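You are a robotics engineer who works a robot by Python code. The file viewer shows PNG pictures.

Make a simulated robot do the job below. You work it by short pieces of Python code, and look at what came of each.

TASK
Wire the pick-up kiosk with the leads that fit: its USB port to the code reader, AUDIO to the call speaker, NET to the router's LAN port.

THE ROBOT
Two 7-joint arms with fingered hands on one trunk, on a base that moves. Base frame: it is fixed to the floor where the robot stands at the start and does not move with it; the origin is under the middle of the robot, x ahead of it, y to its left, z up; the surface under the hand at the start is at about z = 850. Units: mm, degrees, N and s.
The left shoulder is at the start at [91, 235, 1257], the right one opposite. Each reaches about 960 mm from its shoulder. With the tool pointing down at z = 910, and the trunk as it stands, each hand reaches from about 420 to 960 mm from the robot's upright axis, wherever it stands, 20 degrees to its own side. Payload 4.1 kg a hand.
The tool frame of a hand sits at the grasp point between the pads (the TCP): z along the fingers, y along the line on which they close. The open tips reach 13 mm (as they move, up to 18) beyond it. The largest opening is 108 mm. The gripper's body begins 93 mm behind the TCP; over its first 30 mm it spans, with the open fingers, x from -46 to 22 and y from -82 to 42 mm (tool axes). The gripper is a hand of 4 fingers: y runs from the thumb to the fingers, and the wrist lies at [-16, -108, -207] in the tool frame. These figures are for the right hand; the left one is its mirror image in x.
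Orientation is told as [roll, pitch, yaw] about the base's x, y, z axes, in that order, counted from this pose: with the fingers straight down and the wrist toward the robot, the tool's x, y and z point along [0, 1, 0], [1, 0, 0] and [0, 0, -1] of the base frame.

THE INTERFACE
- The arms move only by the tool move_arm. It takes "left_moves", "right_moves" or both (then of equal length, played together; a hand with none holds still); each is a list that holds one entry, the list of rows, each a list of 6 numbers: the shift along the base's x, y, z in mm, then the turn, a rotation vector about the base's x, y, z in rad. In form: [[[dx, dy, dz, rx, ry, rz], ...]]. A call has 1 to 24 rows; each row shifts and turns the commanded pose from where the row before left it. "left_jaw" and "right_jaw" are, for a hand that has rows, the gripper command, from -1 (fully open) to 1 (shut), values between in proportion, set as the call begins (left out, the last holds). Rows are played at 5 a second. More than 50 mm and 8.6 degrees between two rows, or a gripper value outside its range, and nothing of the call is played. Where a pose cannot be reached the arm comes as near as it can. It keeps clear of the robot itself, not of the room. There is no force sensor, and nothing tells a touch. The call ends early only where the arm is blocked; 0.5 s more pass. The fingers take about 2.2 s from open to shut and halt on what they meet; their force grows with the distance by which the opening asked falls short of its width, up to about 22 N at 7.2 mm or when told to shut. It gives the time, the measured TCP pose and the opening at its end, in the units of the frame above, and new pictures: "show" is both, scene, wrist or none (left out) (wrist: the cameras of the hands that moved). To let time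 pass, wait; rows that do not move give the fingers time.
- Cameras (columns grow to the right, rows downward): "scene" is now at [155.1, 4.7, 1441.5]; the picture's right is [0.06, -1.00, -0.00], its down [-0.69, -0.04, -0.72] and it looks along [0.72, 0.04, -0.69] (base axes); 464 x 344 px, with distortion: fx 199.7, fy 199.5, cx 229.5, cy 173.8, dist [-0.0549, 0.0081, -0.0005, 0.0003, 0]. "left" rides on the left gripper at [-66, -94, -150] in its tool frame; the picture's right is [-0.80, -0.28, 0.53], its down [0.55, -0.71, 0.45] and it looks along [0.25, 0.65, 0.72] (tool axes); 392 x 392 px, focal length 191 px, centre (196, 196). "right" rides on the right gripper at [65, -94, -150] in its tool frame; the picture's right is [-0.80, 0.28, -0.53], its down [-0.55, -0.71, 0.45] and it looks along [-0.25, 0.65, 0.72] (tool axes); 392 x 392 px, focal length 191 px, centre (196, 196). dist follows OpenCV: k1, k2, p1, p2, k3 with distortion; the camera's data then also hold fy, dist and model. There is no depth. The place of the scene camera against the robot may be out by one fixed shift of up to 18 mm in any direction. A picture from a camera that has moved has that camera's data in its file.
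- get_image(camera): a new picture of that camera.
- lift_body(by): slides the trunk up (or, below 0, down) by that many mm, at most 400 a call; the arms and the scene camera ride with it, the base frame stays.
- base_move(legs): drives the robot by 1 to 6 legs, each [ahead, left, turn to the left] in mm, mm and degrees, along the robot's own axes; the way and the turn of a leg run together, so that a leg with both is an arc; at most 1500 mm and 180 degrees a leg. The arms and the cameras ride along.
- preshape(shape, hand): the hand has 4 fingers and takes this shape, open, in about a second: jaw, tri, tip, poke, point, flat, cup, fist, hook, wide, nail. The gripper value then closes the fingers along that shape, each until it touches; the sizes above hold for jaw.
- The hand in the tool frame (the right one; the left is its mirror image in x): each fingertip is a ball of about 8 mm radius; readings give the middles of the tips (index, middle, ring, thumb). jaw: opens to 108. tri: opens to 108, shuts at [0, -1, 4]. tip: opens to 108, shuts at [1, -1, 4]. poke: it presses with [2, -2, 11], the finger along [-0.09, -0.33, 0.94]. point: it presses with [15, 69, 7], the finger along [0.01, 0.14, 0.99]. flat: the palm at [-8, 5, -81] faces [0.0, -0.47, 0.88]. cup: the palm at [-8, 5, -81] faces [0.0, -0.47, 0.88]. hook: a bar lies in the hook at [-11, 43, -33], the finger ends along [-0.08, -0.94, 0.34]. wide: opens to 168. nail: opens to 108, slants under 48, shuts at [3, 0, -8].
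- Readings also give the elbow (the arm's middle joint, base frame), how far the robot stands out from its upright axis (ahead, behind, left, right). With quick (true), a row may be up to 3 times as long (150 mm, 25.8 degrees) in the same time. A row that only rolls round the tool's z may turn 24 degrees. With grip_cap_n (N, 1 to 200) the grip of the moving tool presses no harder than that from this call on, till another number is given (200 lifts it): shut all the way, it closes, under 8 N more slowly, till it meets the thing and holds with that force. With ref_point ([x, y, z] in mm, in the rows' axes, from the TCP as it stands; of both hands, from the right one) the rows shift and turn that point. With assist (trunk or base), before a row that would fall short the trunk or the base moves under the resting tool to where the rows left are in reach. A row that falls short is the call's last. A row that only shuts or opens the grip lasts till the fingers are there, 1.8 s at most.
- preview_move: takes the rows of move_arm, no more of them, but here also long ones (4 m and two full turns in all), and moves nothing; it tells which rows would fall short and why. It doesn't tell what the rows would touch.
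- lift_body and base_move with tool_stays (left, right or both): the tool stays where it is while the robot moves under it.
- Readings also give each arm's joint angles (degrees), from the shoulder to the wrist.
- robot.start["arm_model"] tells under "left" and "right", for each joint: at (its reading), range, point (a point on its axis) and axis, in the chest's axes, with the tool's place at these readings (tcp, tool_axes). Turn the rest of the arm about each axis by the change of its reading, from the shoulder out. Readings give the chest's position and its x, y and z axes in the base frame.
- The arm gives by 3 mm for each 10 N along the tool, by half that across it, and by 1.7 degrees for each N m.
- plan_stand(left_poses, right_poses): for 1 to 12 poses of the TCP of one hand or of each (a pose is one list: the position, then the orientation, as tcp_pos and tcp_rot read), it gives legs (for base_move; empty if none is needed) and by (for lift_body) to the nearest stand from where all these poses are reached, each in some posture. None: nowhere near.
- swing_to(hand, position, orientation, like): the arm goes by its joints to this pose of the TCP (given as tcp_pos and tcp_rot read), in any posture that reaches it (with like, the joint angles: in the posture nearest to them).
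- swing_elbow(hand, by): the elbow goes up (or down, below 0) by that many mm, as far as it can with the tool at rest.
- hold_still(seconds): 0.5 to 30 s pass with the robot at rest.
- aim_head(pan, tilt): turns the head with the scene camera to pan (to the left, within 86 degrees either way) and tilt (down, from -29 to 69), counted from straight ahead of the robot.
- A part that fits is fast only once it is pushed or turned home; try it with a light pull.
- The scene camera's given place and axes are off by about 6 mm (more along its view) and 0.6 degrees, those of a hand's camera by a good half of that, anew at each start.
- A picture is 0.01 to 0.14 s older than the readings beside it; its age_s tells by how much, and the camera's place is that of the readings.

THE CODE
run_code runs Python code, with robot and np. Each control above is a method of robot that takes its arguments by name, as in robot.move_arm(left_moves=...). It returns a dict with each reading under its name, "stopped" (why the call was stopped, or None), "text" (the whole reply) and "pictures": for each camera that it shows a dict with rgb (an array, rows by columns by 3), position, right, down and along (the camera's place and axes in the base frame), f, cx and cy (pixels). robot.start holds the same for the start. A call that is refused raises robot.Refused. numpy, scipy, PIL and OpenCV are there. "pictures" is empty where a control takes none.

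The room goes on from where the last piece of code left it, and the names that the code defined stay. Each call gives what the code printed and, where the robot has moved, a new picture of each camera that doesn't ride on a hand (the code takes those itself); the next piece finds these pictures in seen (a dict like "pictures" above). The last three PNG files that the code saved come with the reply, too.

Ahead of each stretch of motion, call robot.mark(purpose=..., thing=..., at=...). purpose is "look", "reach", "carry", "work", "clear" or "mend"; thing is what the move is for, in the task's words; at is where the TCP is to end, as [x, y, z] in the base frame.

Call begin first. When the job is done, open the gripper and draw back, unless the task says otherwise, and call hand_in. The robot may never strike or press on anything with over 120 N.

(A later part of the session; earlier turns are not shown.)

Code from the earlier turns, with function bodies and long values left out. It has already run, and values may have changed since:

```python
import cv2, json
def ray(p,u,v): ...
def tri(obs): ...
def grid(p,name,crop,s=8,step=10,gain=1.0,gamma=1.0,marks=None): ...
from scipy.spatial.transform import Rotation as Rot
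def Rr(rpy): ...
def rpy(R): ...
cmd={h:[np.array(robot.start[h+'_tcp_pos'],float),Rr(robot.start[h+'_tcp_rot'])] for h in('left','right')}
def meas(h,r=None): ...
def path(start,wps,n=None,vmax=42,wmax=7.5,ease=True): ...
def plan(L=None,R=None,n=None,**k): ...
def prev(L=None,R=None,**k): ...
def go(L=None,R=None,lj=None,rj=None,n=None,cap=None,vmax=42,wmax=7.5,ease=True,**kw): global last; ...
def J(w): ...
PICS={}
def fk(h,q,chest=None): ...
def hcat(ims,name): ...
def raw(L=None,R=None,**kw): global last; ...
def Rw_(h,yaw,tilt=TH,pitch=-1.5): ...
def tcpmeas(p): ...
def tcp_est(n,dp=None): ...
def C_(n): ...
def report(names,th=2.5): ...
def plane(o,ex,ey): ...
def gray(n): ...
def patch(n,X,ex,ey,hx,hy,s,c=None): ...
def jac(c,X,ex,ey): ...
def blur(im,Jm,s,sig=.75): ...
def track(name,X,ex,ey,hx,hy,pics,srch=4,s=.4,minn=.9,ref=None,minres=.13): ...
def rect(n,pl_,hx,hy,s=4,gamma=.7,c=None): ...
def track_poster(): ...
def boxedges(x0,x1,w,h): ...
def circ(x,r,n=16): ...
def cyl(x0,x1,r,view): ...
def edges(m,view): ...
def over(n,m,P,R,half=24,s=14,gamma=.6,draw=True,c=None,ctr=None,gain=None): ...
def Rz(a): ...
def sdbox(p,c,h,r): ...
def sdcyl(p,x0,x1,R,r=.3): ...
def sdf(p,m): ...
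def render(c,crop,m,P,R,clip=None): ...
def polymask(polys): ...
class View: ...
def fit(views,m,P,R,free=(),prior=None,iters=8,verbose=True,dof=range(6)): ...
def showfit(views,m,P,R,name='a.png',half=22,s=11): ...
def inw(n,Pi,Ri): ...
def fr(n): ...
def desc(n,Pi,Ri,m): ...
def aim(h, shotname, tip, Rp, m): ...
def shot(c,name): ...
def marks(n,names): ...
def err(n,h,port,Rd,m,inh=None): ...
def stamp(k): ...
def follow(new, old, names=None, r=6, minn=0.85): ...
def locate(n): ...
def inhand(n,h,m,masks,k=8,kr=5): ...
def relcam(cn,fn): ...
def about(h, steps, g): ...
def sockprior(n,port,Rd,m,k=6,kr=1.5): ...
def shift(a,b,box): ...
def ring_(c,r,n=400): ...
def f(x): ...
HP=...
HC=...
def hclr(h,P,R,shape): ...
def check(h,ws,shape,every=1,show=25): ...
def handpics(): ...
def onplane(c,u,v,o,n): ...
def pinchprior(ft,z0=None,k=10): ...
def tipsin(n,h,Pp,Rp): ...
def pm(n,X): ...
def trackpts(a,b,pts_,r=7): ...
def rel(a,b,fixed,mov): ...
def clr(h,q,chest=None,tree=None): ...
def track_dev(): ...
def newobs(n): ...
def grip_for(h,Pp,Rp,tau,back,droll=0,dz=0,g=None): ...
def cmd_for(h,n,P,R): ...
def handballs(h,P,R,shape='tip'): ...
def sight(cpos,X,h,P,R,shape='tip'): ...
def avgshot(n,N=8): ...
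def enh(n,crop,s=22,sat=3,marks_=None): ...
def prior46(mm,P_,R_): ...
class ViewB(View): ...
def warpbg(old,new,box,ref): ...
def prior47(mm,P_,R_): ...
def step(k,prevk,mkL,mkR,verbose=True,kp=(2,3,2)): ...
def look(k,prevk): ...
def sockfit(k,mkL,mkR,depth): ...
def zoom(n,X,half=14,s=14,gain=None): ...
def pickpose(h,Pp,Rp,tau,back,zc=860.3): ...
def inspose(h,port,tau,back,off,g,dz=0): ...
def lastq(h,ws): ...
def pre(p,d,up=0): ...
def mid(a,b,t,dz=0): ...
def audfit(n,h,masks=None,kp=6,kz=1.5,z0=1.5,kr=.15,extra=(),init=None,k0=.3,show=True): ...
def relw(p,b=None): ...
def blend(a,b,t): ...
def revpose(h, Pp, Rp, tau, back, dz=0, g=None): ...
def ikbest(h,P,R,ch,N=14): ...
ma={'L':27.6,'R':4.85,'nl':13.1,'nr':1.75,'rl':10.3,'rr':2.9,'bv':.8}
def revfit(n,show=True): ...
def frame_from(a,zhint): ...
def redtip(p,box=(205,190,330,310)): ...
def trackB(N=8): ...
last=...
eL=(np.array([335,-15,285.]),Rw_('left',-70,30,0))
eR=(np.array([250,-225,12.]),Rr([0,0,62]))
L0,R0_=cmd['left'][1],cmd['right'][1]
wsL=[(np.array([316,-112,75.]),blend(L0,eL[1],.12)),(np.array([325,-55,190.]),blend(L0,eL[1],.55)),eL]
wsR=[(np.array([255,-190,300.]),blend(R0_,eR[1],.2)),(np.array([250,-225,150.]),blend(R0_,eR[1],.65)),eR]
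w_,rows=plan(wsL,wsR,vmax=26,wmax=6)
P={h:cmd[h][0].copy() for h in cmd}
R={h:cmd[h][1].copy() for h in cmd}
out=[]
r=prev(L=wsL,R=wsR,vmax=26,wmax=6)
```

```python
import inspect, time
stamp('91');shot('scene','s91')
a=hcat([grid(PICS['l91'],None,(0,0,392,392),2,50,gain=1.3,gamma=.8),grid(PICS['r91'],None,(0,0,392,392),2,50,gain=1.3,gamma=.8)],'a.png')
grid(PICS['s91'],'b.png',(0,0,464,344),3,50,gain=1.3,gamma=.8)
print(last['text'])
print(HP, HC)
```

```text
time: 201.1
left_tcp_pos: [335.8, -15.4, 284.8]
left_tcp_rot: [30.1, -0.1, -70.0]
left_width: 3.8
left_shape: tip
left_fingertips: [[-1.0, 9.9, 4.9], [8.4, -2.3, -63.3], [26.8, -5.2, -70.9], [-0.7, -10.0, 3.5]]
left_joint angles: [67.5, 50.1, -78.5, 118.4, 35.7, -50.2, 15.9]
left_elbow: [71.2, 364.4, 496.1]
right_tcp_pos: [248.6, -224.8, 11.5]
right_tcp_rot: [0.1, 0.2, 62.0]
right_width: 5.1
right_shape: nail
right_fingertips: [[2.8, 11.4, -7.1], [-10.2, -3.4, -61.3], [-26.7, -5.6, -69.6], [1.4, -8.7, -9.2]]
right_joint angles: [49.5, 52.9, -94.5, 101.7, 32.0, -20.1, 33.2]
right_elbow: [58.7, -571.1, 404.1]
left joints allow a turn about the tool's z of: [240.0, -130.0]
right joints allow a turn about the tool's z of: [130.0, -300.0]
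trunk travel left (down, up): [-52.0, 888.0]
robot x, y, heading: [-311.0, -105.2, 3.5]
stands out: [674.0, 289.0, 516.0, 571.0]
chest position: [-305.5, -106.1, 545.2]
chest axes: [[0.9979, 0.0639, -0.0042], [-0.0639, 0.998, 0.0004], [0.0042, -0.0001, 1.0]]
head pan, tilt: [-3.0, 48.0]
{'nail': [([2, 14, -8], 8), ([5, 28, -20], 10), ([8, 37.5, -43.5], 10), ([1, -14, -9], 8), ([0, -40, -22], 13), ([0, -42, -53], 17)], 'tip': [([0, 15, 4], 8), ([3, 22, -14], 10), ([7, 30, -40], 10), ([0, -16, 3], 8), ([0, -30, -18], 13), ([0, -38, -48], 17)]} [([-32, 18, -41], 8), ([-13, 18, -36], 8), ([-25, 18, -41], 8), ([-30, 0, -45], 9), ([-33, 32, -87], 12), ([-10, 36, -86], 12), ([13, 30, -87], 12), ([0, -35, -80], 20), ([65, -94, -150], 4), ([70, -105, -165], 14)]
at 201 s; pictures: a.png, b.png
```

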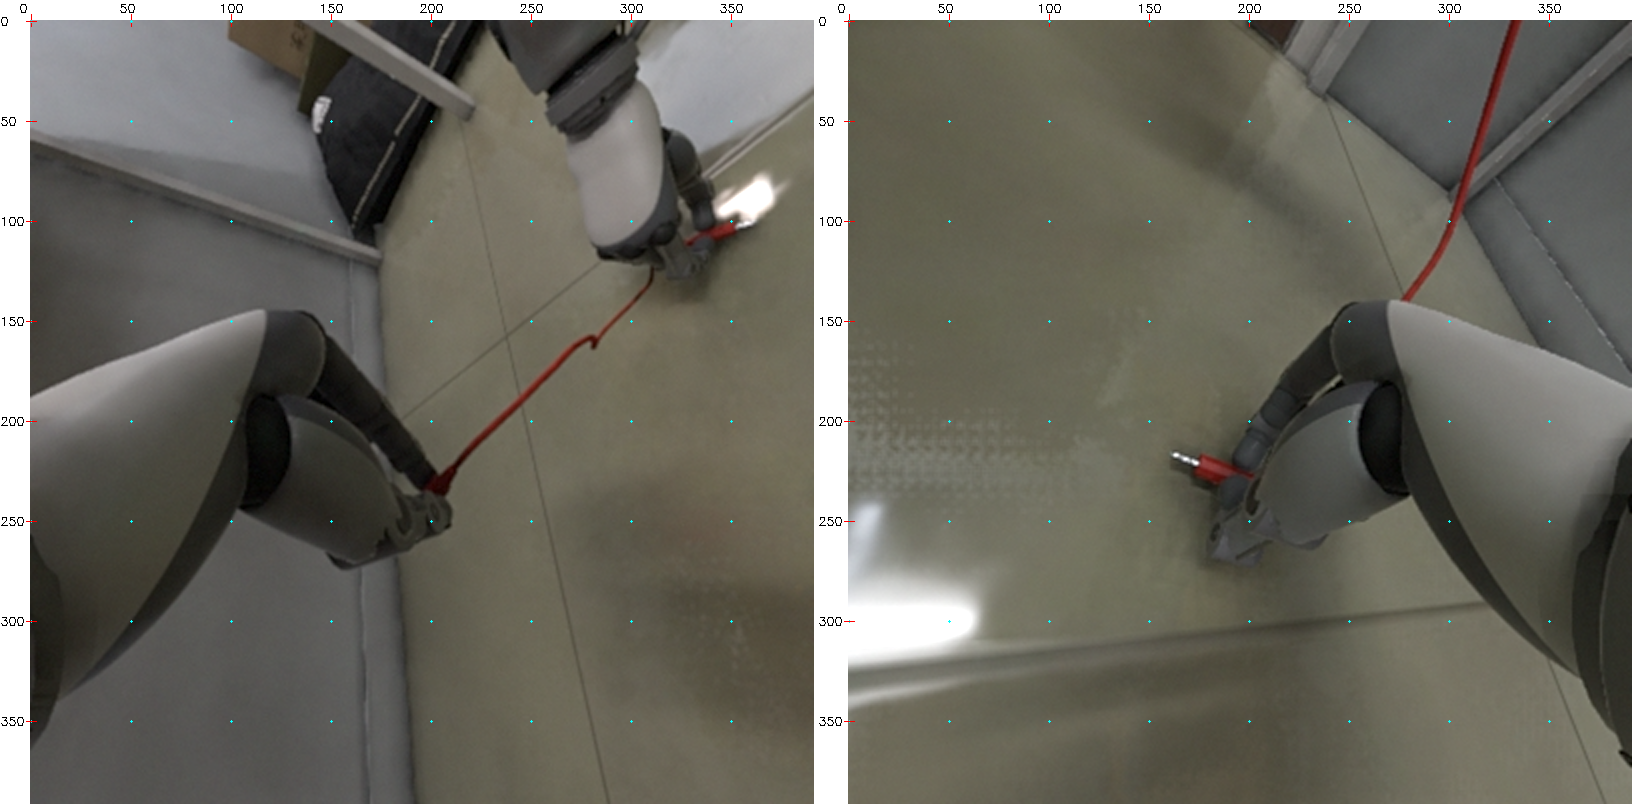

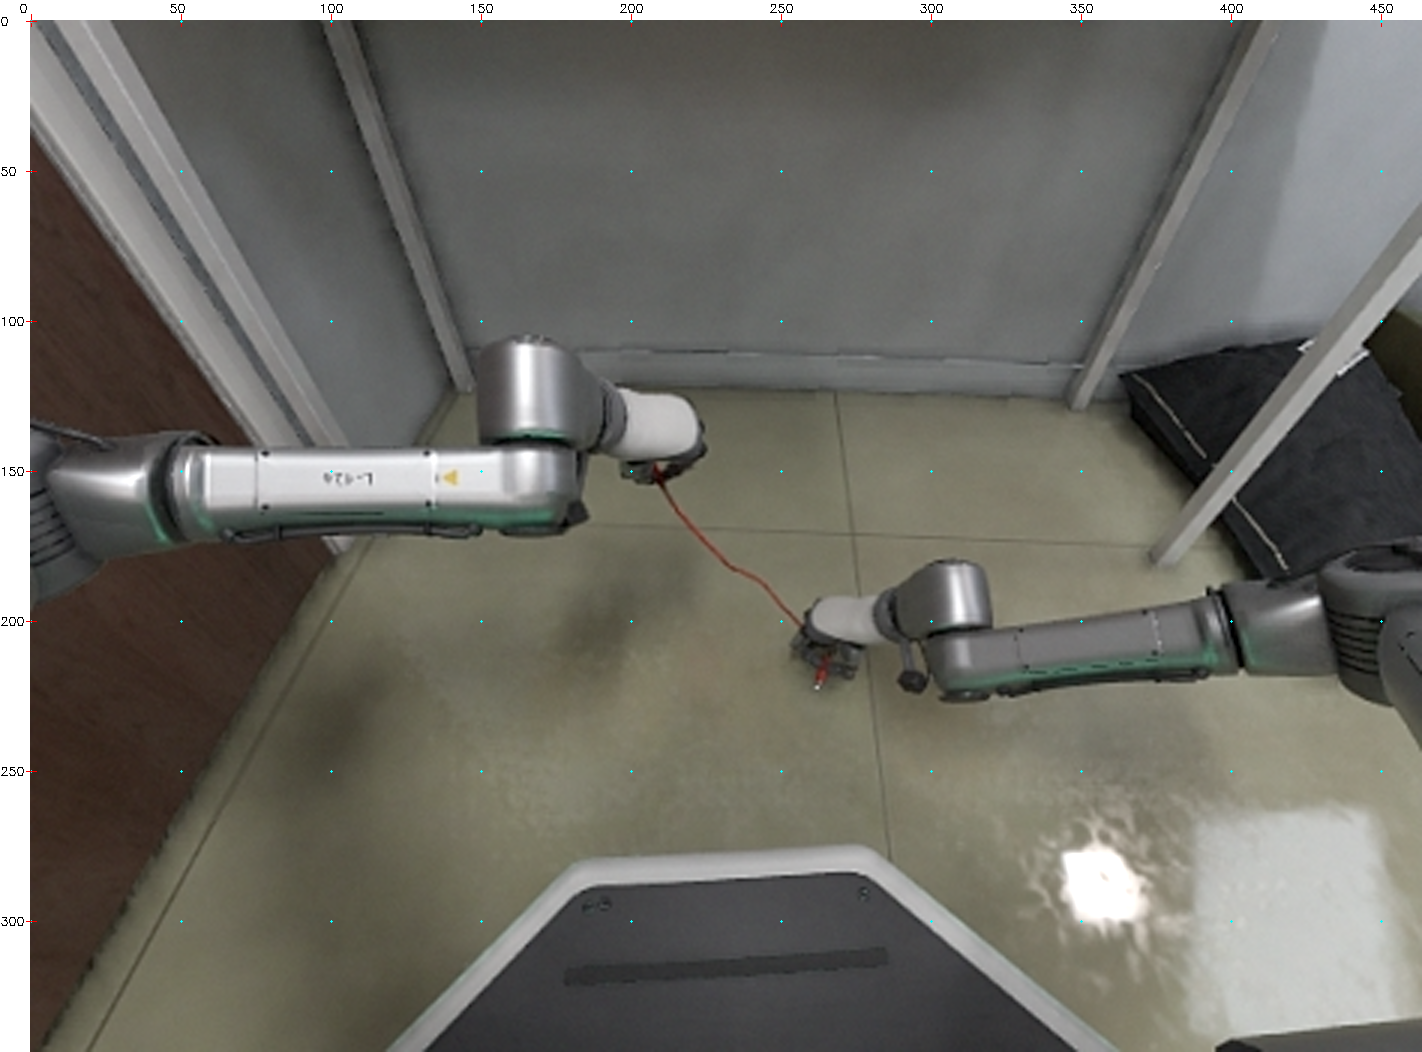

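```python
robot.mark(purpose='mend',thing='audio lead plug (set down for a new grip)',at=[252,-214,3])
raw(R=[[2,6,-4],[2,5,-4]])
raw(R=[[0,0,0]],right_jaw=J(34))
shot('right','r92');shot('left','l92')
hcat([grid(PICS['l92'],None,(150,60,392,280),3,20,gain=1.3,gamma=.8),grid(PICS['r92'],None,(130,60,372,280),3,20,gain=1.3,gamma=.8)],'a.png')
```

```text
right pos [ 251.9 -214.5    5.5] rot [0.2, 0.2, 62.0] err [-2.1 -0.5  1.5] [-0.1  0.3 -0. ] w 5.2 [[2.8, 11.4, -7.1], [1.4, -8.7, -9.2]]
right pos [ 251.8 -214.9    4.4] rot [0.1, 0.2, 62.0] err [-2.2 -0.9  0.4] [-0.1  0.2 -0. ] w 34.0 [[1.1, 24.7, -7.1], [-1.7, -24.7, -9.4]]
at 204 s; pictures: scene, a.png
```

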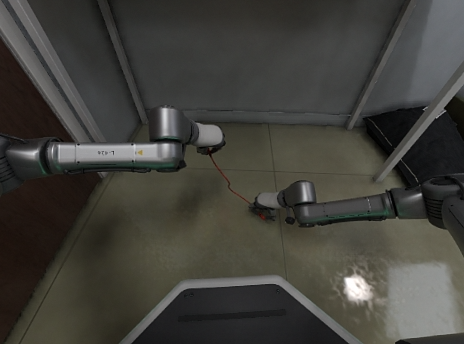

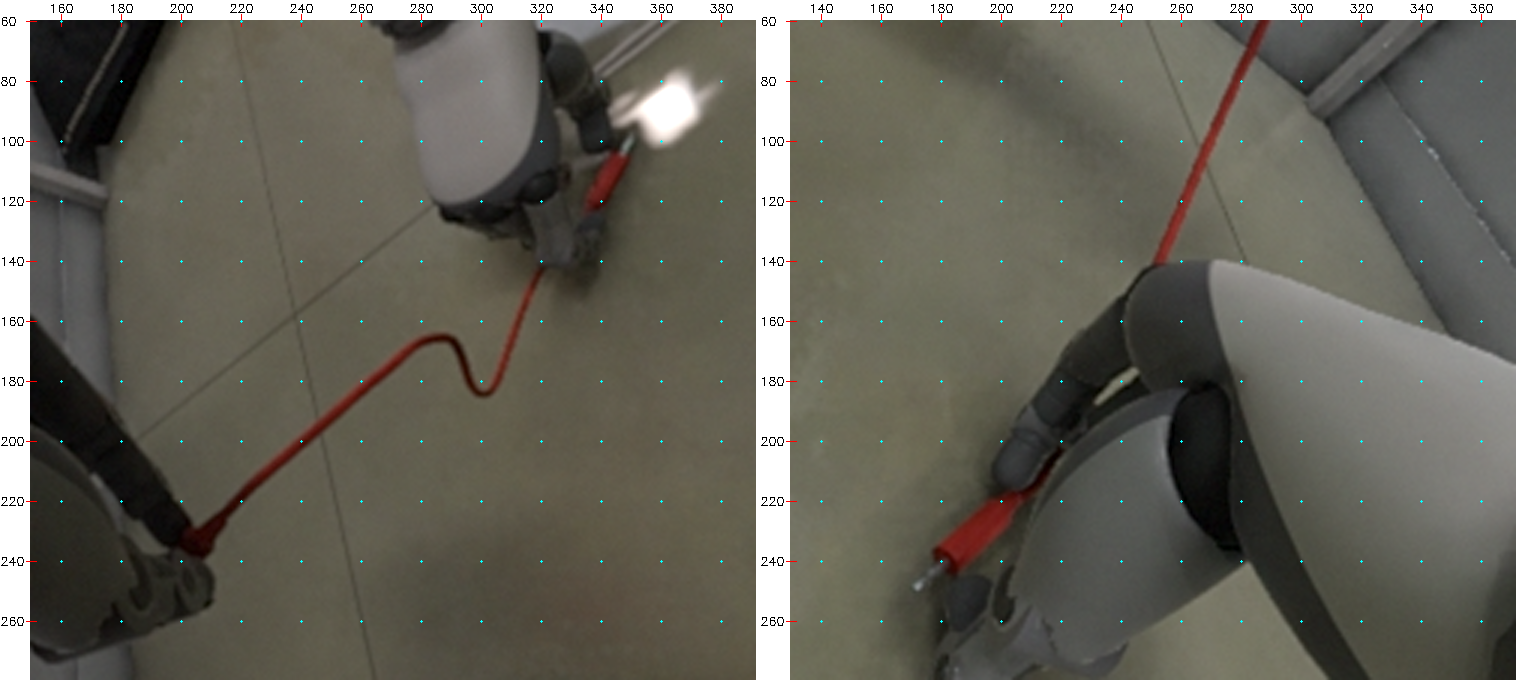

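```python
P0,R0=cmd['right'];Pl,Rl=cmd['left']
wsR=[(P0+[-5,0,18],R0),(P0+[-18,-32,50],Rr([0,0,50])),(np.array([240,-250,85.]),Rr([0,0,10]))]
robot.mark(purpose='mend',thing='audio lead plug (stand it up for a new grip)',at=[240,-250,85])
rowsR=path(cmd['right'],wsR,12)
rowsL=np.r_[np.zeros((4,6)),path(cmd['left'],[(Pl+[-20,8,50],Rl)],8)]
raw(L=rowsL,R=rowsR)
last=robot.preshape(shape='tip',hand='right')
stamp('93')
hcat([grid(PICS['l93'],None,(0,0,392,392),2,50,gain=1.3,gamma=.8),grid(PICS['r93'],None,(0,0,392,392),2,50,gain=1.3,gamma=.8)],'a.png')
```

```text
left pos [315.4  -8.5 334. ] rot [29.9, -0.1, -70.1] err [ 0.4 -1.5 -1. ] [-29.2 -10.5  53.6] w 3.9 [[-0.8, 8.6, 5.5], [-0.1, -12.5, 3.0]]
right pos [ 238.7 -249.8   83.9] rot [-0.2, 0.2, 72.2] err [-1.3  0.2 -1.1] [-0.3  0.  62.2] w 34.0 [[1.1, 24.7, -7.1], [-0.9, -25.8, -9.1]]
at 208 s; pictures: scene, a.png
```

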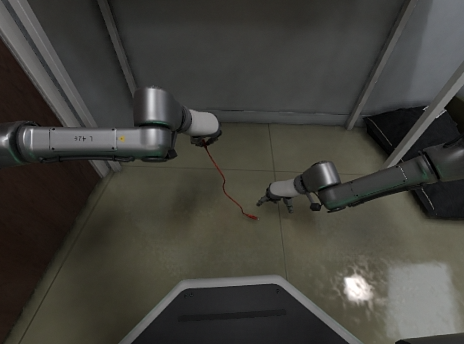

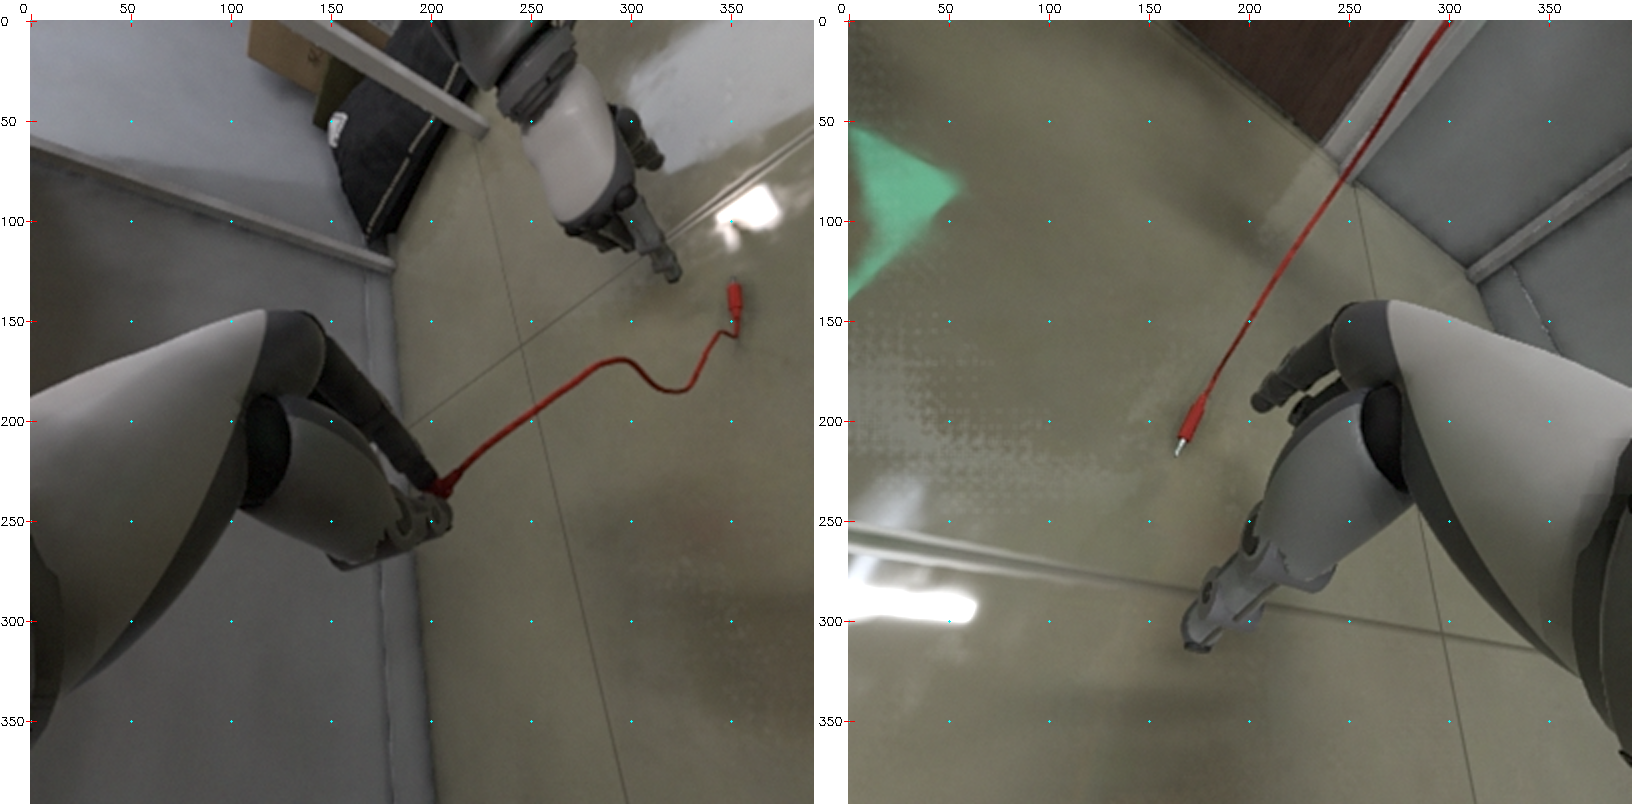

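```python
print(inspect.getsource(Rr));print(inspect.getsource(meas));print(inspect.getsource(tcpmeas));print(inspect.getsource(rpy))
R0=np.array([[0,1,0],[1,0,0],[0,0,-1.]])
import types
used=set()
for k,f in list(globals().items()):
    fs=[f] if isinstance(f,types.FunctionType) else ([x for x in vars(f).values() if isinstance(x,types.FunctionType)] if isinstance(f,type) and f.__module__==go.__module__ else [])
    for f in fs:
        if f.__globals__ is globals():
            st=[f.__code__]
            while st:
                c=st.pop();used|=set(c.co_names);st+=[x for x in c.co_consts if isinstance(x,types.CodeType)]
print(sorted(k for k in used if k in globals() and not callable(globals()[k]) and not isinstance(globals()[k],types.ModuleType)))
for h in('left','right'):
    P,R=meas(h);print(h,P-cmd[h][0],np.degrees(Rot.from_matrix(R@cmd[h][1].T).as_rotvec()))
print(last['left_fingertips'],last['left_width'])
```

```text
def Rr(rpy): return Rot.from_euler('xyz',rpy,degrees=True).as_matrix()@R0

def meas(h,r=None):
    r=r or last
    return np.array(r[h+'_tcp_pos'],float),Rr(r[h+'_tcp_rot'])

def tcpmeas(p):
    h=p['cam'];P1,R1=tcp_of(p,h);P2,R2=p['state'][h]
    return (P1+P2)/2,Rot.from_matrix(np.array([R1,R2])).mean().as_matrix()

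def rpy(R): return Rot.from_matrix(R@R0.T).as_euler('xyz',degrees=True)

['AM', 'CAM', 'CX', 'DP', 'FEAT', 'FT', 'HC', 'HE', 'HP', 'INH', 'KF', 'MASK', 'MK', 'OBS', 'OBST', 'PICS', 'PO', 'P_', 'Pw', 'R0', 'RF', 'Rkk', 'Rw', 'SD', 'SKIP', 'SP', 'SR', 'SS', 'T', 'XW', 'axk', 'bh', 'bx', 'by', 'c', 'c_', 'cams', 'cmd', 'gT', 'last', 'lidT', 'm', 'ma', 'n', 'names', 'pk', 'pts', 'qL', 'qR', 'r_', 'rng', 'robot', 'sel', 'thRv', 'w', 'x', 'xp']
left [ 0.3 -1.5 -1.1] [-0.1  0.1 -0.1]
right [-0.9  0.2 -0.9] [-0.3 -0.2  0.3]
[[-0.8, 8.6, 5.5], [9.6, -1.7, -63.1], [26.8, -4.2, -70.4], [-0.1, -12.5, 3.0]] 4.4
at 208 s; pictures: none, as the robot has not moved
```

```python
stamp('94');print(avgshot('r94',5),avgshot('l94',5))
hcat([enh('l94',(330,115,374,170),14),enh('r94',(150,170,194,225),14)],'a.png')
```

```text
[np.float32(3.33), np.float32(1.67), np.float32(4.0), np.float32(5.15), np.float32(2.59), np.float32(0.0)] [np.float32(1.63), np.float32(1.46), np.float32(0.82), np.float32(0.82), np.float32(2.36), np.float32(0.0)]
at 208 s; pictures: a.png
```

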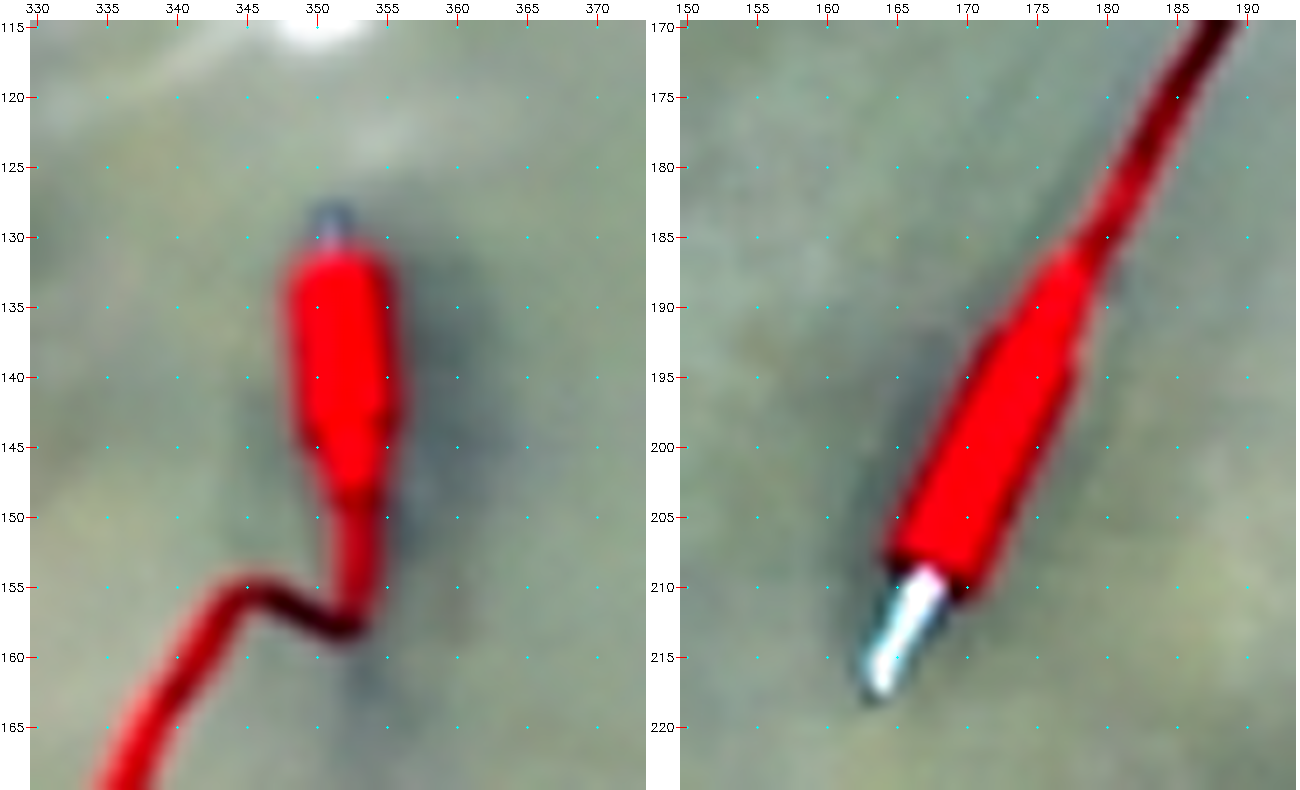

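```python
cl,cr=C_('l94'),C_('r94')
Xt,e=tri([(cl,351,127.8),(cr,163.5,218)]);Xr,e2=tri([(cl,352.6,148.7),(cr,177.9,186.3)])
print(Xt,e,Xr,e2,np.linalg.norm(Xt-Xr))
a_=(Xt-Xr)/np.linalg.norm(Xt-Xr);print(a_,np.degrees(np.arcsin(a_[2])),np.degrees(np.arctan2(a_[1],a_[0])))
vs=[View('l94',rgb=PICS['l94']['rgbf'],w=.6),View('r94',rgb=PICS['r94']['rgbf'])]
_,PA,RA=fit(vs,ma,Xt-a_*13.1,frame_from(a_,[0,0,1]),dof=(0,1,2,4,5),iters=14)
print(RA[:,0]);showfit(vs,ma,PA,RA)
```

```text
[ 238.3 -204.     1.5] [0.0, 0.0] [ 248.2 -155.6   18.9] [0.3, 0.3] 52.378144786790145
[-0.2 -0.9 -0.3] -19.303253447379426 -101.47451712838208
it 10 P [240.43, -191.53, 6.25] rpy [-0.3, 17.1, -102.5] {} sd [0.09, 0.06, 0.17, 0.15, 0.06]
[-0.2 -0.9 -0.3]
at 208 s; pictures: a.png
```

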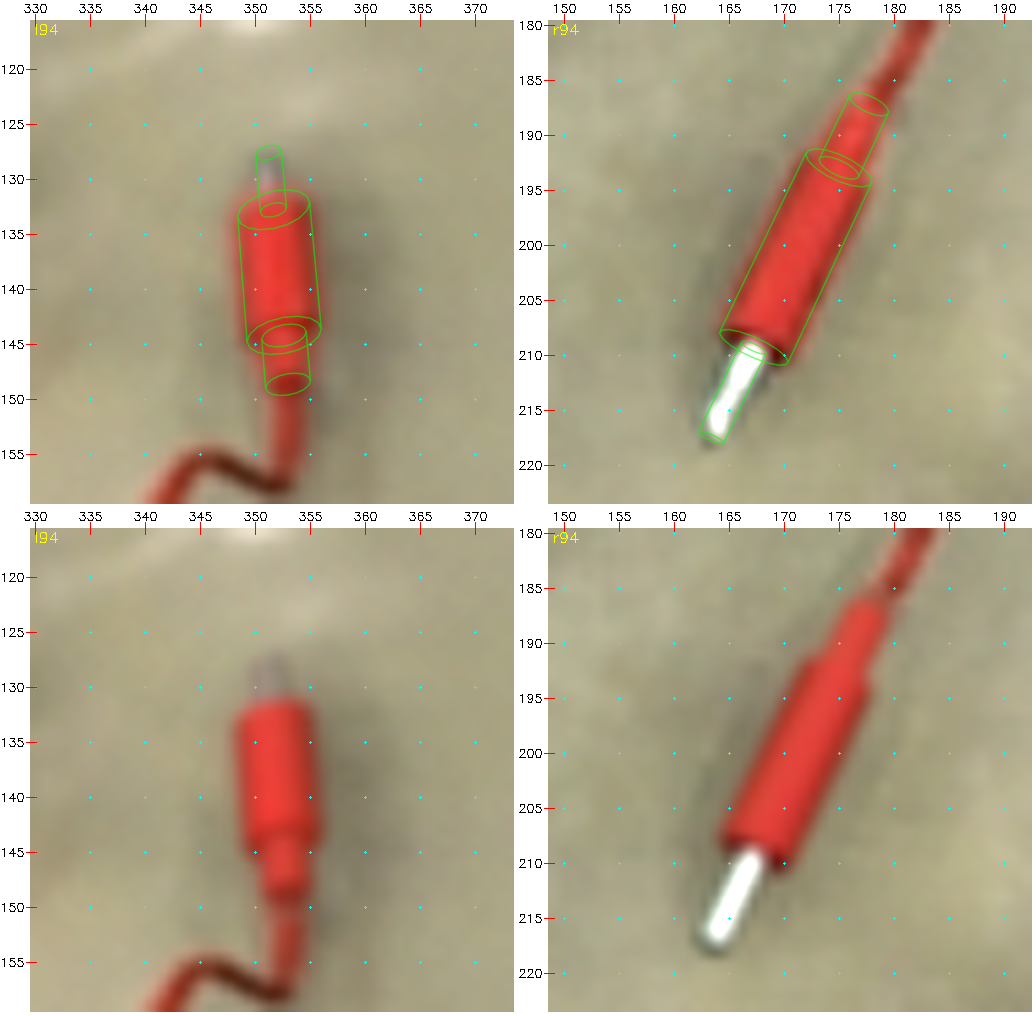

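```python
o1,d1=ray(cr,178,186);_,d2=ray(cr,299,0);nn=np.cross(d1,d2);nn/=np.linalg.norm(nn)
lp=[(352.7,150),(352.6,157),(345.5,155.3),(339,163),(330,181),(323,185),(312,180),(295,169.5),(275,178),(240,208)]
cordp=np.array([onplane(cl,u,v,o1,nn) for u,v in lp]);print(cordp.round())
gA=grip_for('right',PA,RA,32,21,0,-0.3);print(gA[0],rpy(gA[1]))
print('cord in tool',((cordp-gA[0])@gA[1]).round())
preA=pre(gA,24)
print(preA[0])
ws=[(preA[0]+[0,-12,22],blend(cmd['right'][1],gA[1],.8)),preA]
prev(R=ws) if 'prev' in globals() else None
print(lastq('right',ws))
```

```text
[[ 249. -152.   21.]
 [ 254. -140.   22.]
 [ 252. -131.   62.]
 [ 256. -111.   94.]
 [ 265.  -77.  131.]
 [ 265.  -66.  156.]
 [ 261.  -66.  191.]
 [ 254.  -67.  235.]
 [ 256.  -50.  274.]
 [ 263.  -17.  323.]]
[ 244.8 -171.8   16.3] [-14.9   0.3 -12.4]
cord in tool [[  18.   -0.  -10.]
 [  30.    2.  -14.]
 [  28.   -2.  -55.]
 [  40.   -3.  -91.]
 [  64.   -2. -136.]
 [  68.   -3. -163.]
 [  59.   -8. -196.]
 [  44.  -14. -238.]
 [  51.  -17. -280.]
 [  71.  -17. -336.]]
[ 246.3 -165.8   39.4]
13 every row is in reach
right fingertips at the last pose, as now bent (base frame): [[304.0, -181.0, 36.0], [242.0, -163.0, 91.0], [236.0, -176.0, 104.0], [184.0, -161.0, 40.0]]
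[  60.6   29.1 -102.4  103.    27.3  -92.   115.3]
at 208 s; pictures: scene
```

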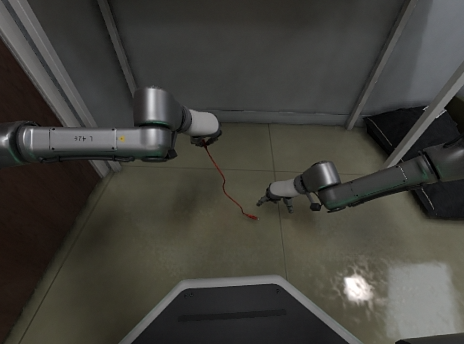

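```python
robot.mark(purpose='mend',thing='audio lead plug',at=preA[0].round().tolist())
ws=[(preA[0]+[0,-22,22],blend(cmd['right'][1],gA[1],.8)),preA]
go(R=ws,rj=J(28))
stamp('95');avgshot('r95',4);avgshot('l95',4)
print(last['right_fingertips'],last['left_fingertips'],last['left_width'])
hcat([grid(PICS['l95'],None,(240,60,392,220),5,20,gain=1.3,gamma=.8),grid(PICS['r95'],None,(120,150,272,310),5,20,gain=1.3,gamma=.8)],'a.png')
```

```text
right n 13 pos [ 243.8 -166.5   40.7] rot [-15.2, 0.5, -12.7] err [-2.5 -0.7  1.3] [-0.2  0.2 -0.3] w 27.5
[[-0.1, 22.5, 4.0], [-9.8, -3.9, -51.5], [-26.8, -6.7, -60.2], [-0.6, -23.3, 2.8]] [[-0.8, 8.6, 5.5], [9.6, -1.7, -63.1], [26.8, -4.2, -70.4], [-0.1, -12.5, 3.0]] 3.9
at 211 s; pictures: scene, a.png
```

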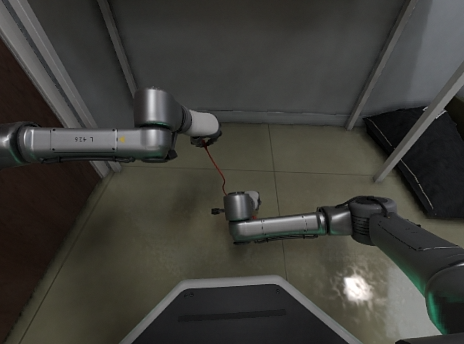

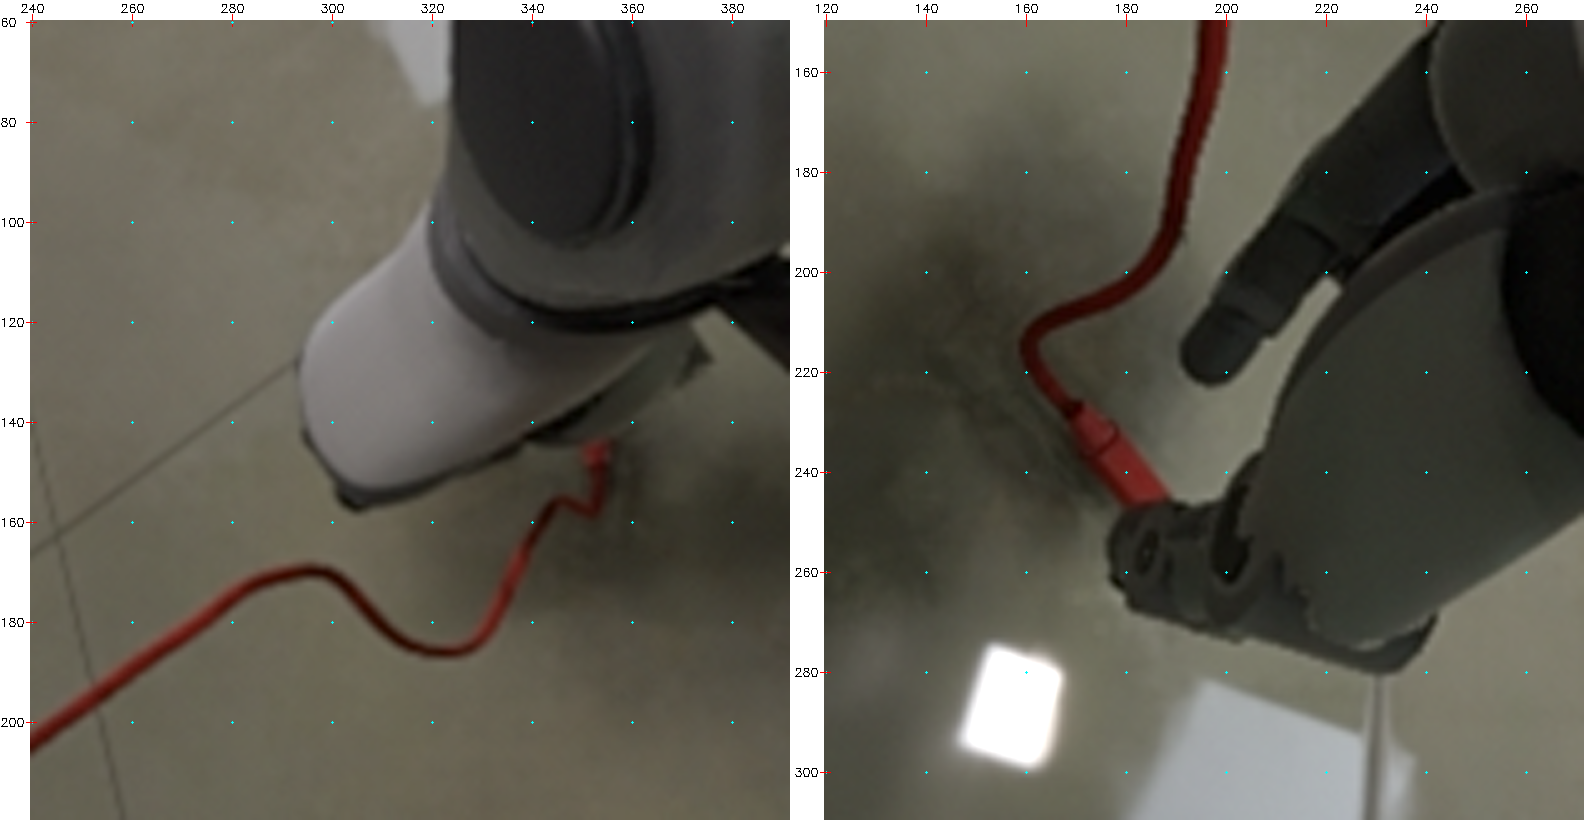

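```python
mk95=[[(174,250),(180,245),(188,244),(200,243),(215,243),(215,285),(174,285)]]
v95=View('r95',mk95,rgb=PICS['r95']['rgbf'])
def pri(mm,P,R): return np.r_[(P-PA)*[.3,.3,3.],Rot.from_matrix(RA.T@R).as_rotvec()*57*1.5]
_,PA2,RA2=fit([v95],ma,PA,RA,prior=pri,dof=(0,1,2,4,5),iters=14)
_,PA3,RA3=fit(vs+[v95],ma,PA,RA,dof=(0,1,2,4,5),iters=14)
showfit([v95],ma,PA2,RA2,half=24,s=14)
print(tcp_est('r95')[0],cmd['right'][0])
```

```text
it 5 P [239.63, -191.28, 5.93] rpy [-0.4, 16.8, -102.9] {} sd [0.34, 0.22, 0.25, 0.12, 0.11]
it 5 P [240.93, -190.81, 4.9] rpy [-0.1, 19.1, -101.6] {} sd [0.07, 0.05, 0.11, 0.1, 0.05]
[ 243.9 -167.3   40.1] [ 246.3 -165.8   39.4]
at 211 s; pictures: a.png
```

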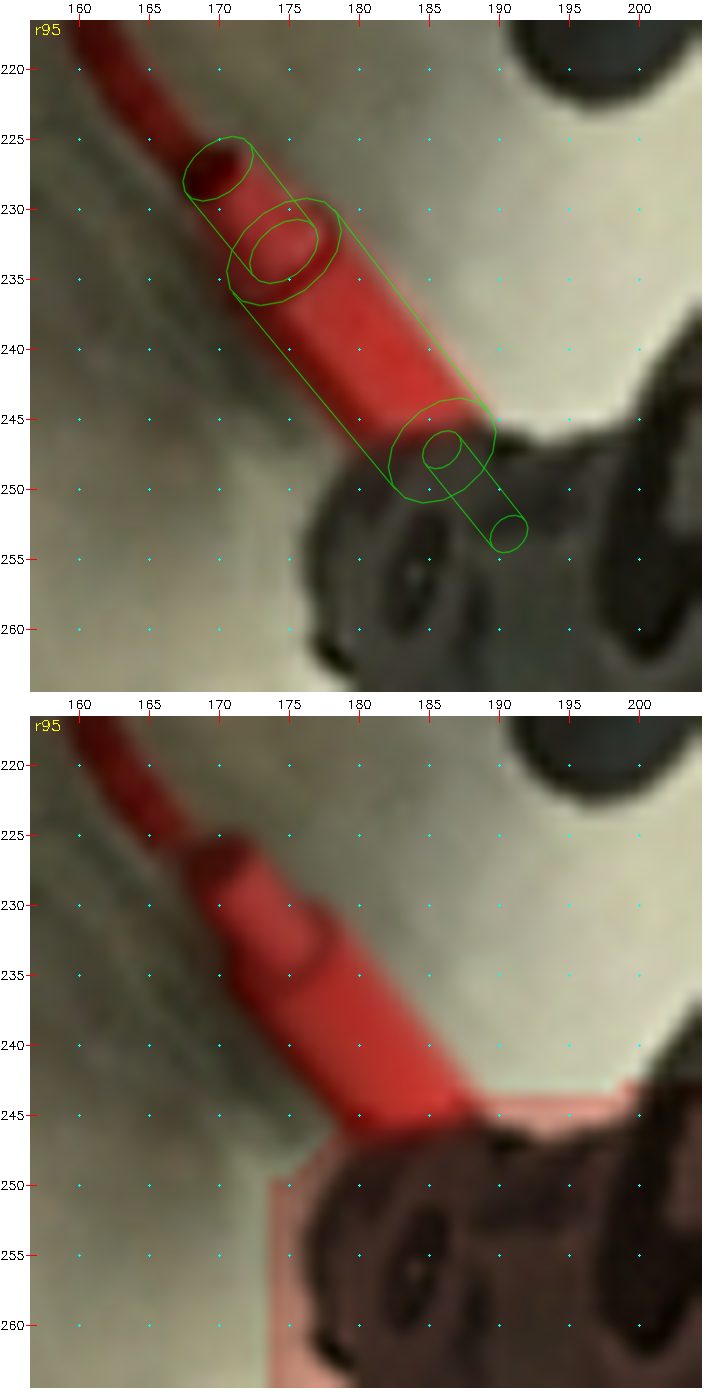

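```python
gA=grip_for('right',PA2,RA2,32,21,0,-0.3)
tgt=cmd_for('right','r95',*gA);print(gA[0],tgt[0],rpy(tgt[1]))
robot.mark(purpose='mend',thing='audio lead plug',at=gA[0].round().tolist())
go(R=[tgt],n=3)
stamp('96');avgshot('r96',4)
print(tcp_est('r96')[0]-gA[0],last['right_fingertips'])
mk96=[[(174,250),(180,245),(188,244),(200,243),(215,243),(215,285),(174,285)],[(190,208),(204,208),(204,222),(197,224),(190,220)]]
v96=View('r96',mk96,rgb=PICS['r96']['rgbf'])
def pri(mm,P,R): return np.r_[(P-PA2)*[.3,.3,3.],Rot.from_matrix(RA2.T@R).as_rotvec()*57*1.5]
_,PA4,RA4=fit([v96],ma,PA2,RA2,prior=pri,dof=(0,1,2,4,5),iters=14)
showfit([v96],ma,PA4,RA4,half=28,s=12)
Pt,Rt_=tcp_est('r96');ftw=Pt+np.array(last['right_fingertips'])[[0,3]]@Rt_.T;print('tips in plug',(ftw-PA4)@RA4)
```

```text
[ 244.2 -171.5   15.8] [ 246.6 -170.    15.2] [-15.    0.3 -12.6]
right n 3 pos [ 246.  -169.5   15.9] rot [-15.2, 0.4, -12.6] err [-0.6  0.5  0.7] [-0.2  0.1 -0. ] w 27.5
[1.8 1.3 0.4] [[-0.1, 22.5, 4.0], [-9.8, -3.9, -51.5], [-26.8, -6.7, -60.2], [-0.6, -23.3, 2.8]]
it 13 P [238.62, -190.66, 6.06] rpy [-0.6, 17.6, -103.5] {} sd [0.39, 0.25, 0.23, 0.12, 0.13]
tips in plug [[-21.8  24.9  -0.1]
 [-21.4 -20.9   1.2]]
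at 212 s; pictures: scene, a.png
```

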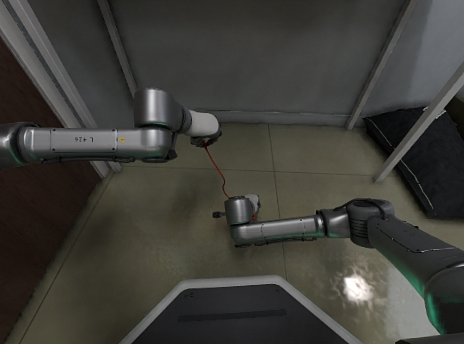

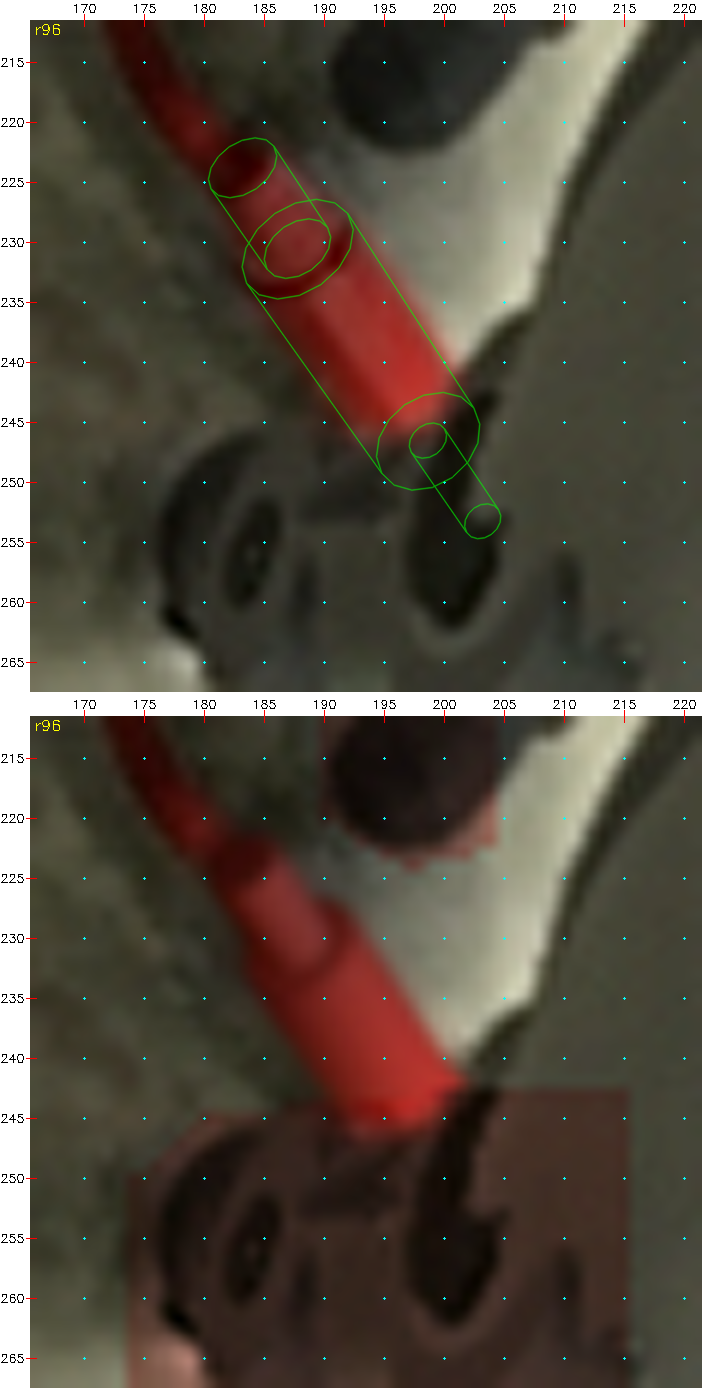

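```python
d=RA4@np.array([0.2,-1.6,0.3])
raw(R=[list(d),[0,0,0],[0,0,0]],right_jaw=1,grip_cap_n=11)
stamp('97');avgshot('r97',4)
hcat([grid(PICS['l97'],None,(160,190,250,280),8,10,gain=1.5,gamma=.7),grid(PICS['r97'],None,(150,190,240,280),8,10,gain=1.5,gamma=.7)],'a.png')
```

```text
right pos [ 243.  -169.1   15.9] rot [-15.1, 0.4, -12.6] err [-2.   0.8  0.5] [-0.1  0.1 -0. ] w 3.7 [[0.8, 10.2, 5.0], [-0.3, -13.5, 3.9]]
at 214 s; pictures: scene, a.png
```

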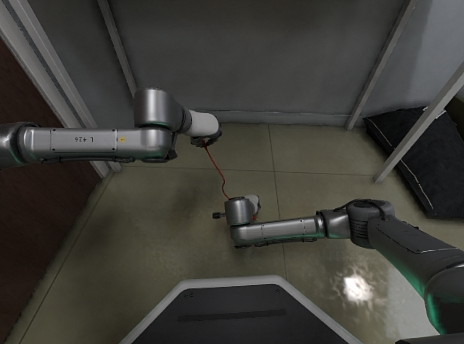

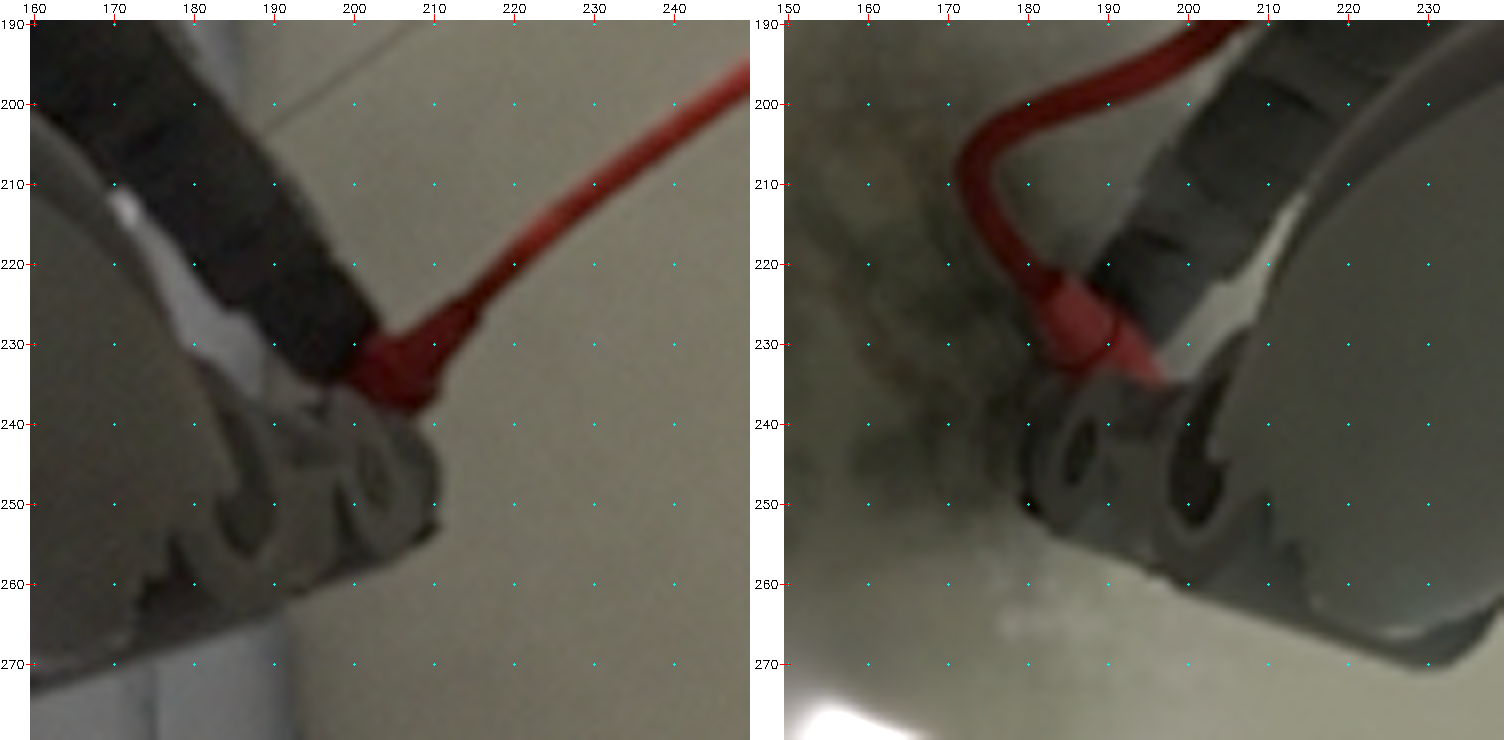

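```python
rideL=(relw([640,100,312]),Rw_('left',-84+3.5,30,0));rideR=(relw([640,-80,312]),Rw_('right',82+3.5,32,0))
print(rideL[0],rpy(rideL[1]),rideR[0],rpy(rideR[1]))
Pr_,Rr_=cmd['right']
wsR=[(Pr_+[0,-2,35],Rr_),(np.array([275,-175,160.]),blend(Rr_,rideR[1],.55)),rideR]
wsL=[rideL]
prev(L=wsL);prev(R=wsR)
print(lastq('right',wsR),lastq('left',wsL))
for h,ws in(('right',wsR),('left',wsL)): print(fk(h,lastq(h,ws))[2][3])
```

```text
[432.4  69.3 312. ] [ 30.    0.  -80.5] [ 444.3 -110.3  312. ] [-32.    0.   85.5]
5 every row is in reach
left fingertips at the last pose, as now bent (base frame): [[435.0, 60.0, 306.0], [409.0, 67.0, 370.0], [420.0, 70.0, 386.0], [432.0, 81.0, 308.0]]
16 every row is in reach
right fingertips at the last pose, as now bent (base frame): [[444.0, -103.0, 307.0], [418.0, -114.0, 367.0], [429.0, -117.0, 384.0], [443.0, -124.0, 309.0]]
[ 65.4  42.6 -62.6  98.4  58.2 -48.2 -20.4] [ 63.   50.2 -58.8  98.8  71.2 -47.5 -33.6]
[ 137.1 -485.6  468.3]
[ 57.  373.6 478.3]
at 214 s; pictures: scene
```

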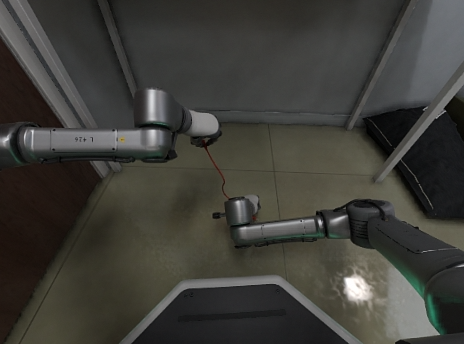

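```python
bx,by,bh=last['robot x, y, heading']
rideL=(relw([640,100,312]),Rw_('left',-84+3.5,30,0));rideR=(relw([640,-80,312]),Rw_('right',82+3.5,32,0))
print(rideL[0],rideR[0])
assert max(rideL[0][0],rideR[0][0])<345
wsR=[(Pr_+[0,-2,35],Rr_),(np.array([270,-170,160.]),blend(Rr_,rideR[1],.55)),rideR]
wsL=[rideL]
for h,ws in(('right',wsR),('left',wsL)): print(lastq(h,ws),fk(h,lastq(h,ws))[2][3])
robot.mark(purpose='mend',thing='audio lead (lift from the floor)',at=rideR[0].round().tolist())
go(L=wsL,R=wsR,vmax=32,wmax=6.5)
stamp('98');print(last['left_fingertips'],last['right_fingertips'])
hcat([grid(PICS['l98'],None,(0,0,392,392),2,50,gain=1.3,gamma=.8),grid(PICS['r98'],None,(0,0,392,392),2,50,gain=1.3,gamma=.8)],'a.png')
```

```text
[321.7  33.7 312. ] [ 332.7 -146.   312. ]
[ 61.4  55.3 -67.6 122.6  46.  -49.3  -2.6] [  96.  -561.5  482.7]
[ 60.1  57.1 -64.3 121.9  54.  -48.5 -10.2] [ 24.7 409.8 482.9]
left n 18 pos [321.9  32.7 310.3] rot [30.0, -0.1, -80.7] err [ 0.2 -1.  -1.7] [-0.1 -0.  -0.2] w 6.0
right n 18 pos [ 330.4 -148.2  311.4] rot [-32.2, 0.1, 85.4] err [-2.3 -2.2 -0.6] [-0.1 -0.2 -0.1] w 5.1
[[-0.8, 8.7, 4.2], [9.6, -1.7, -63.1], [26.8, -4.2, -70.4], [-0.1, -12.5, 3.0]] [[2.5, 9.1, 5.4], [-8.3, -2.7, -63.2], [-26.5, -5.4, -70.4], [-0.4, -12.1, 2.9]]
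at 218 s; pictures: scene, a.png
```

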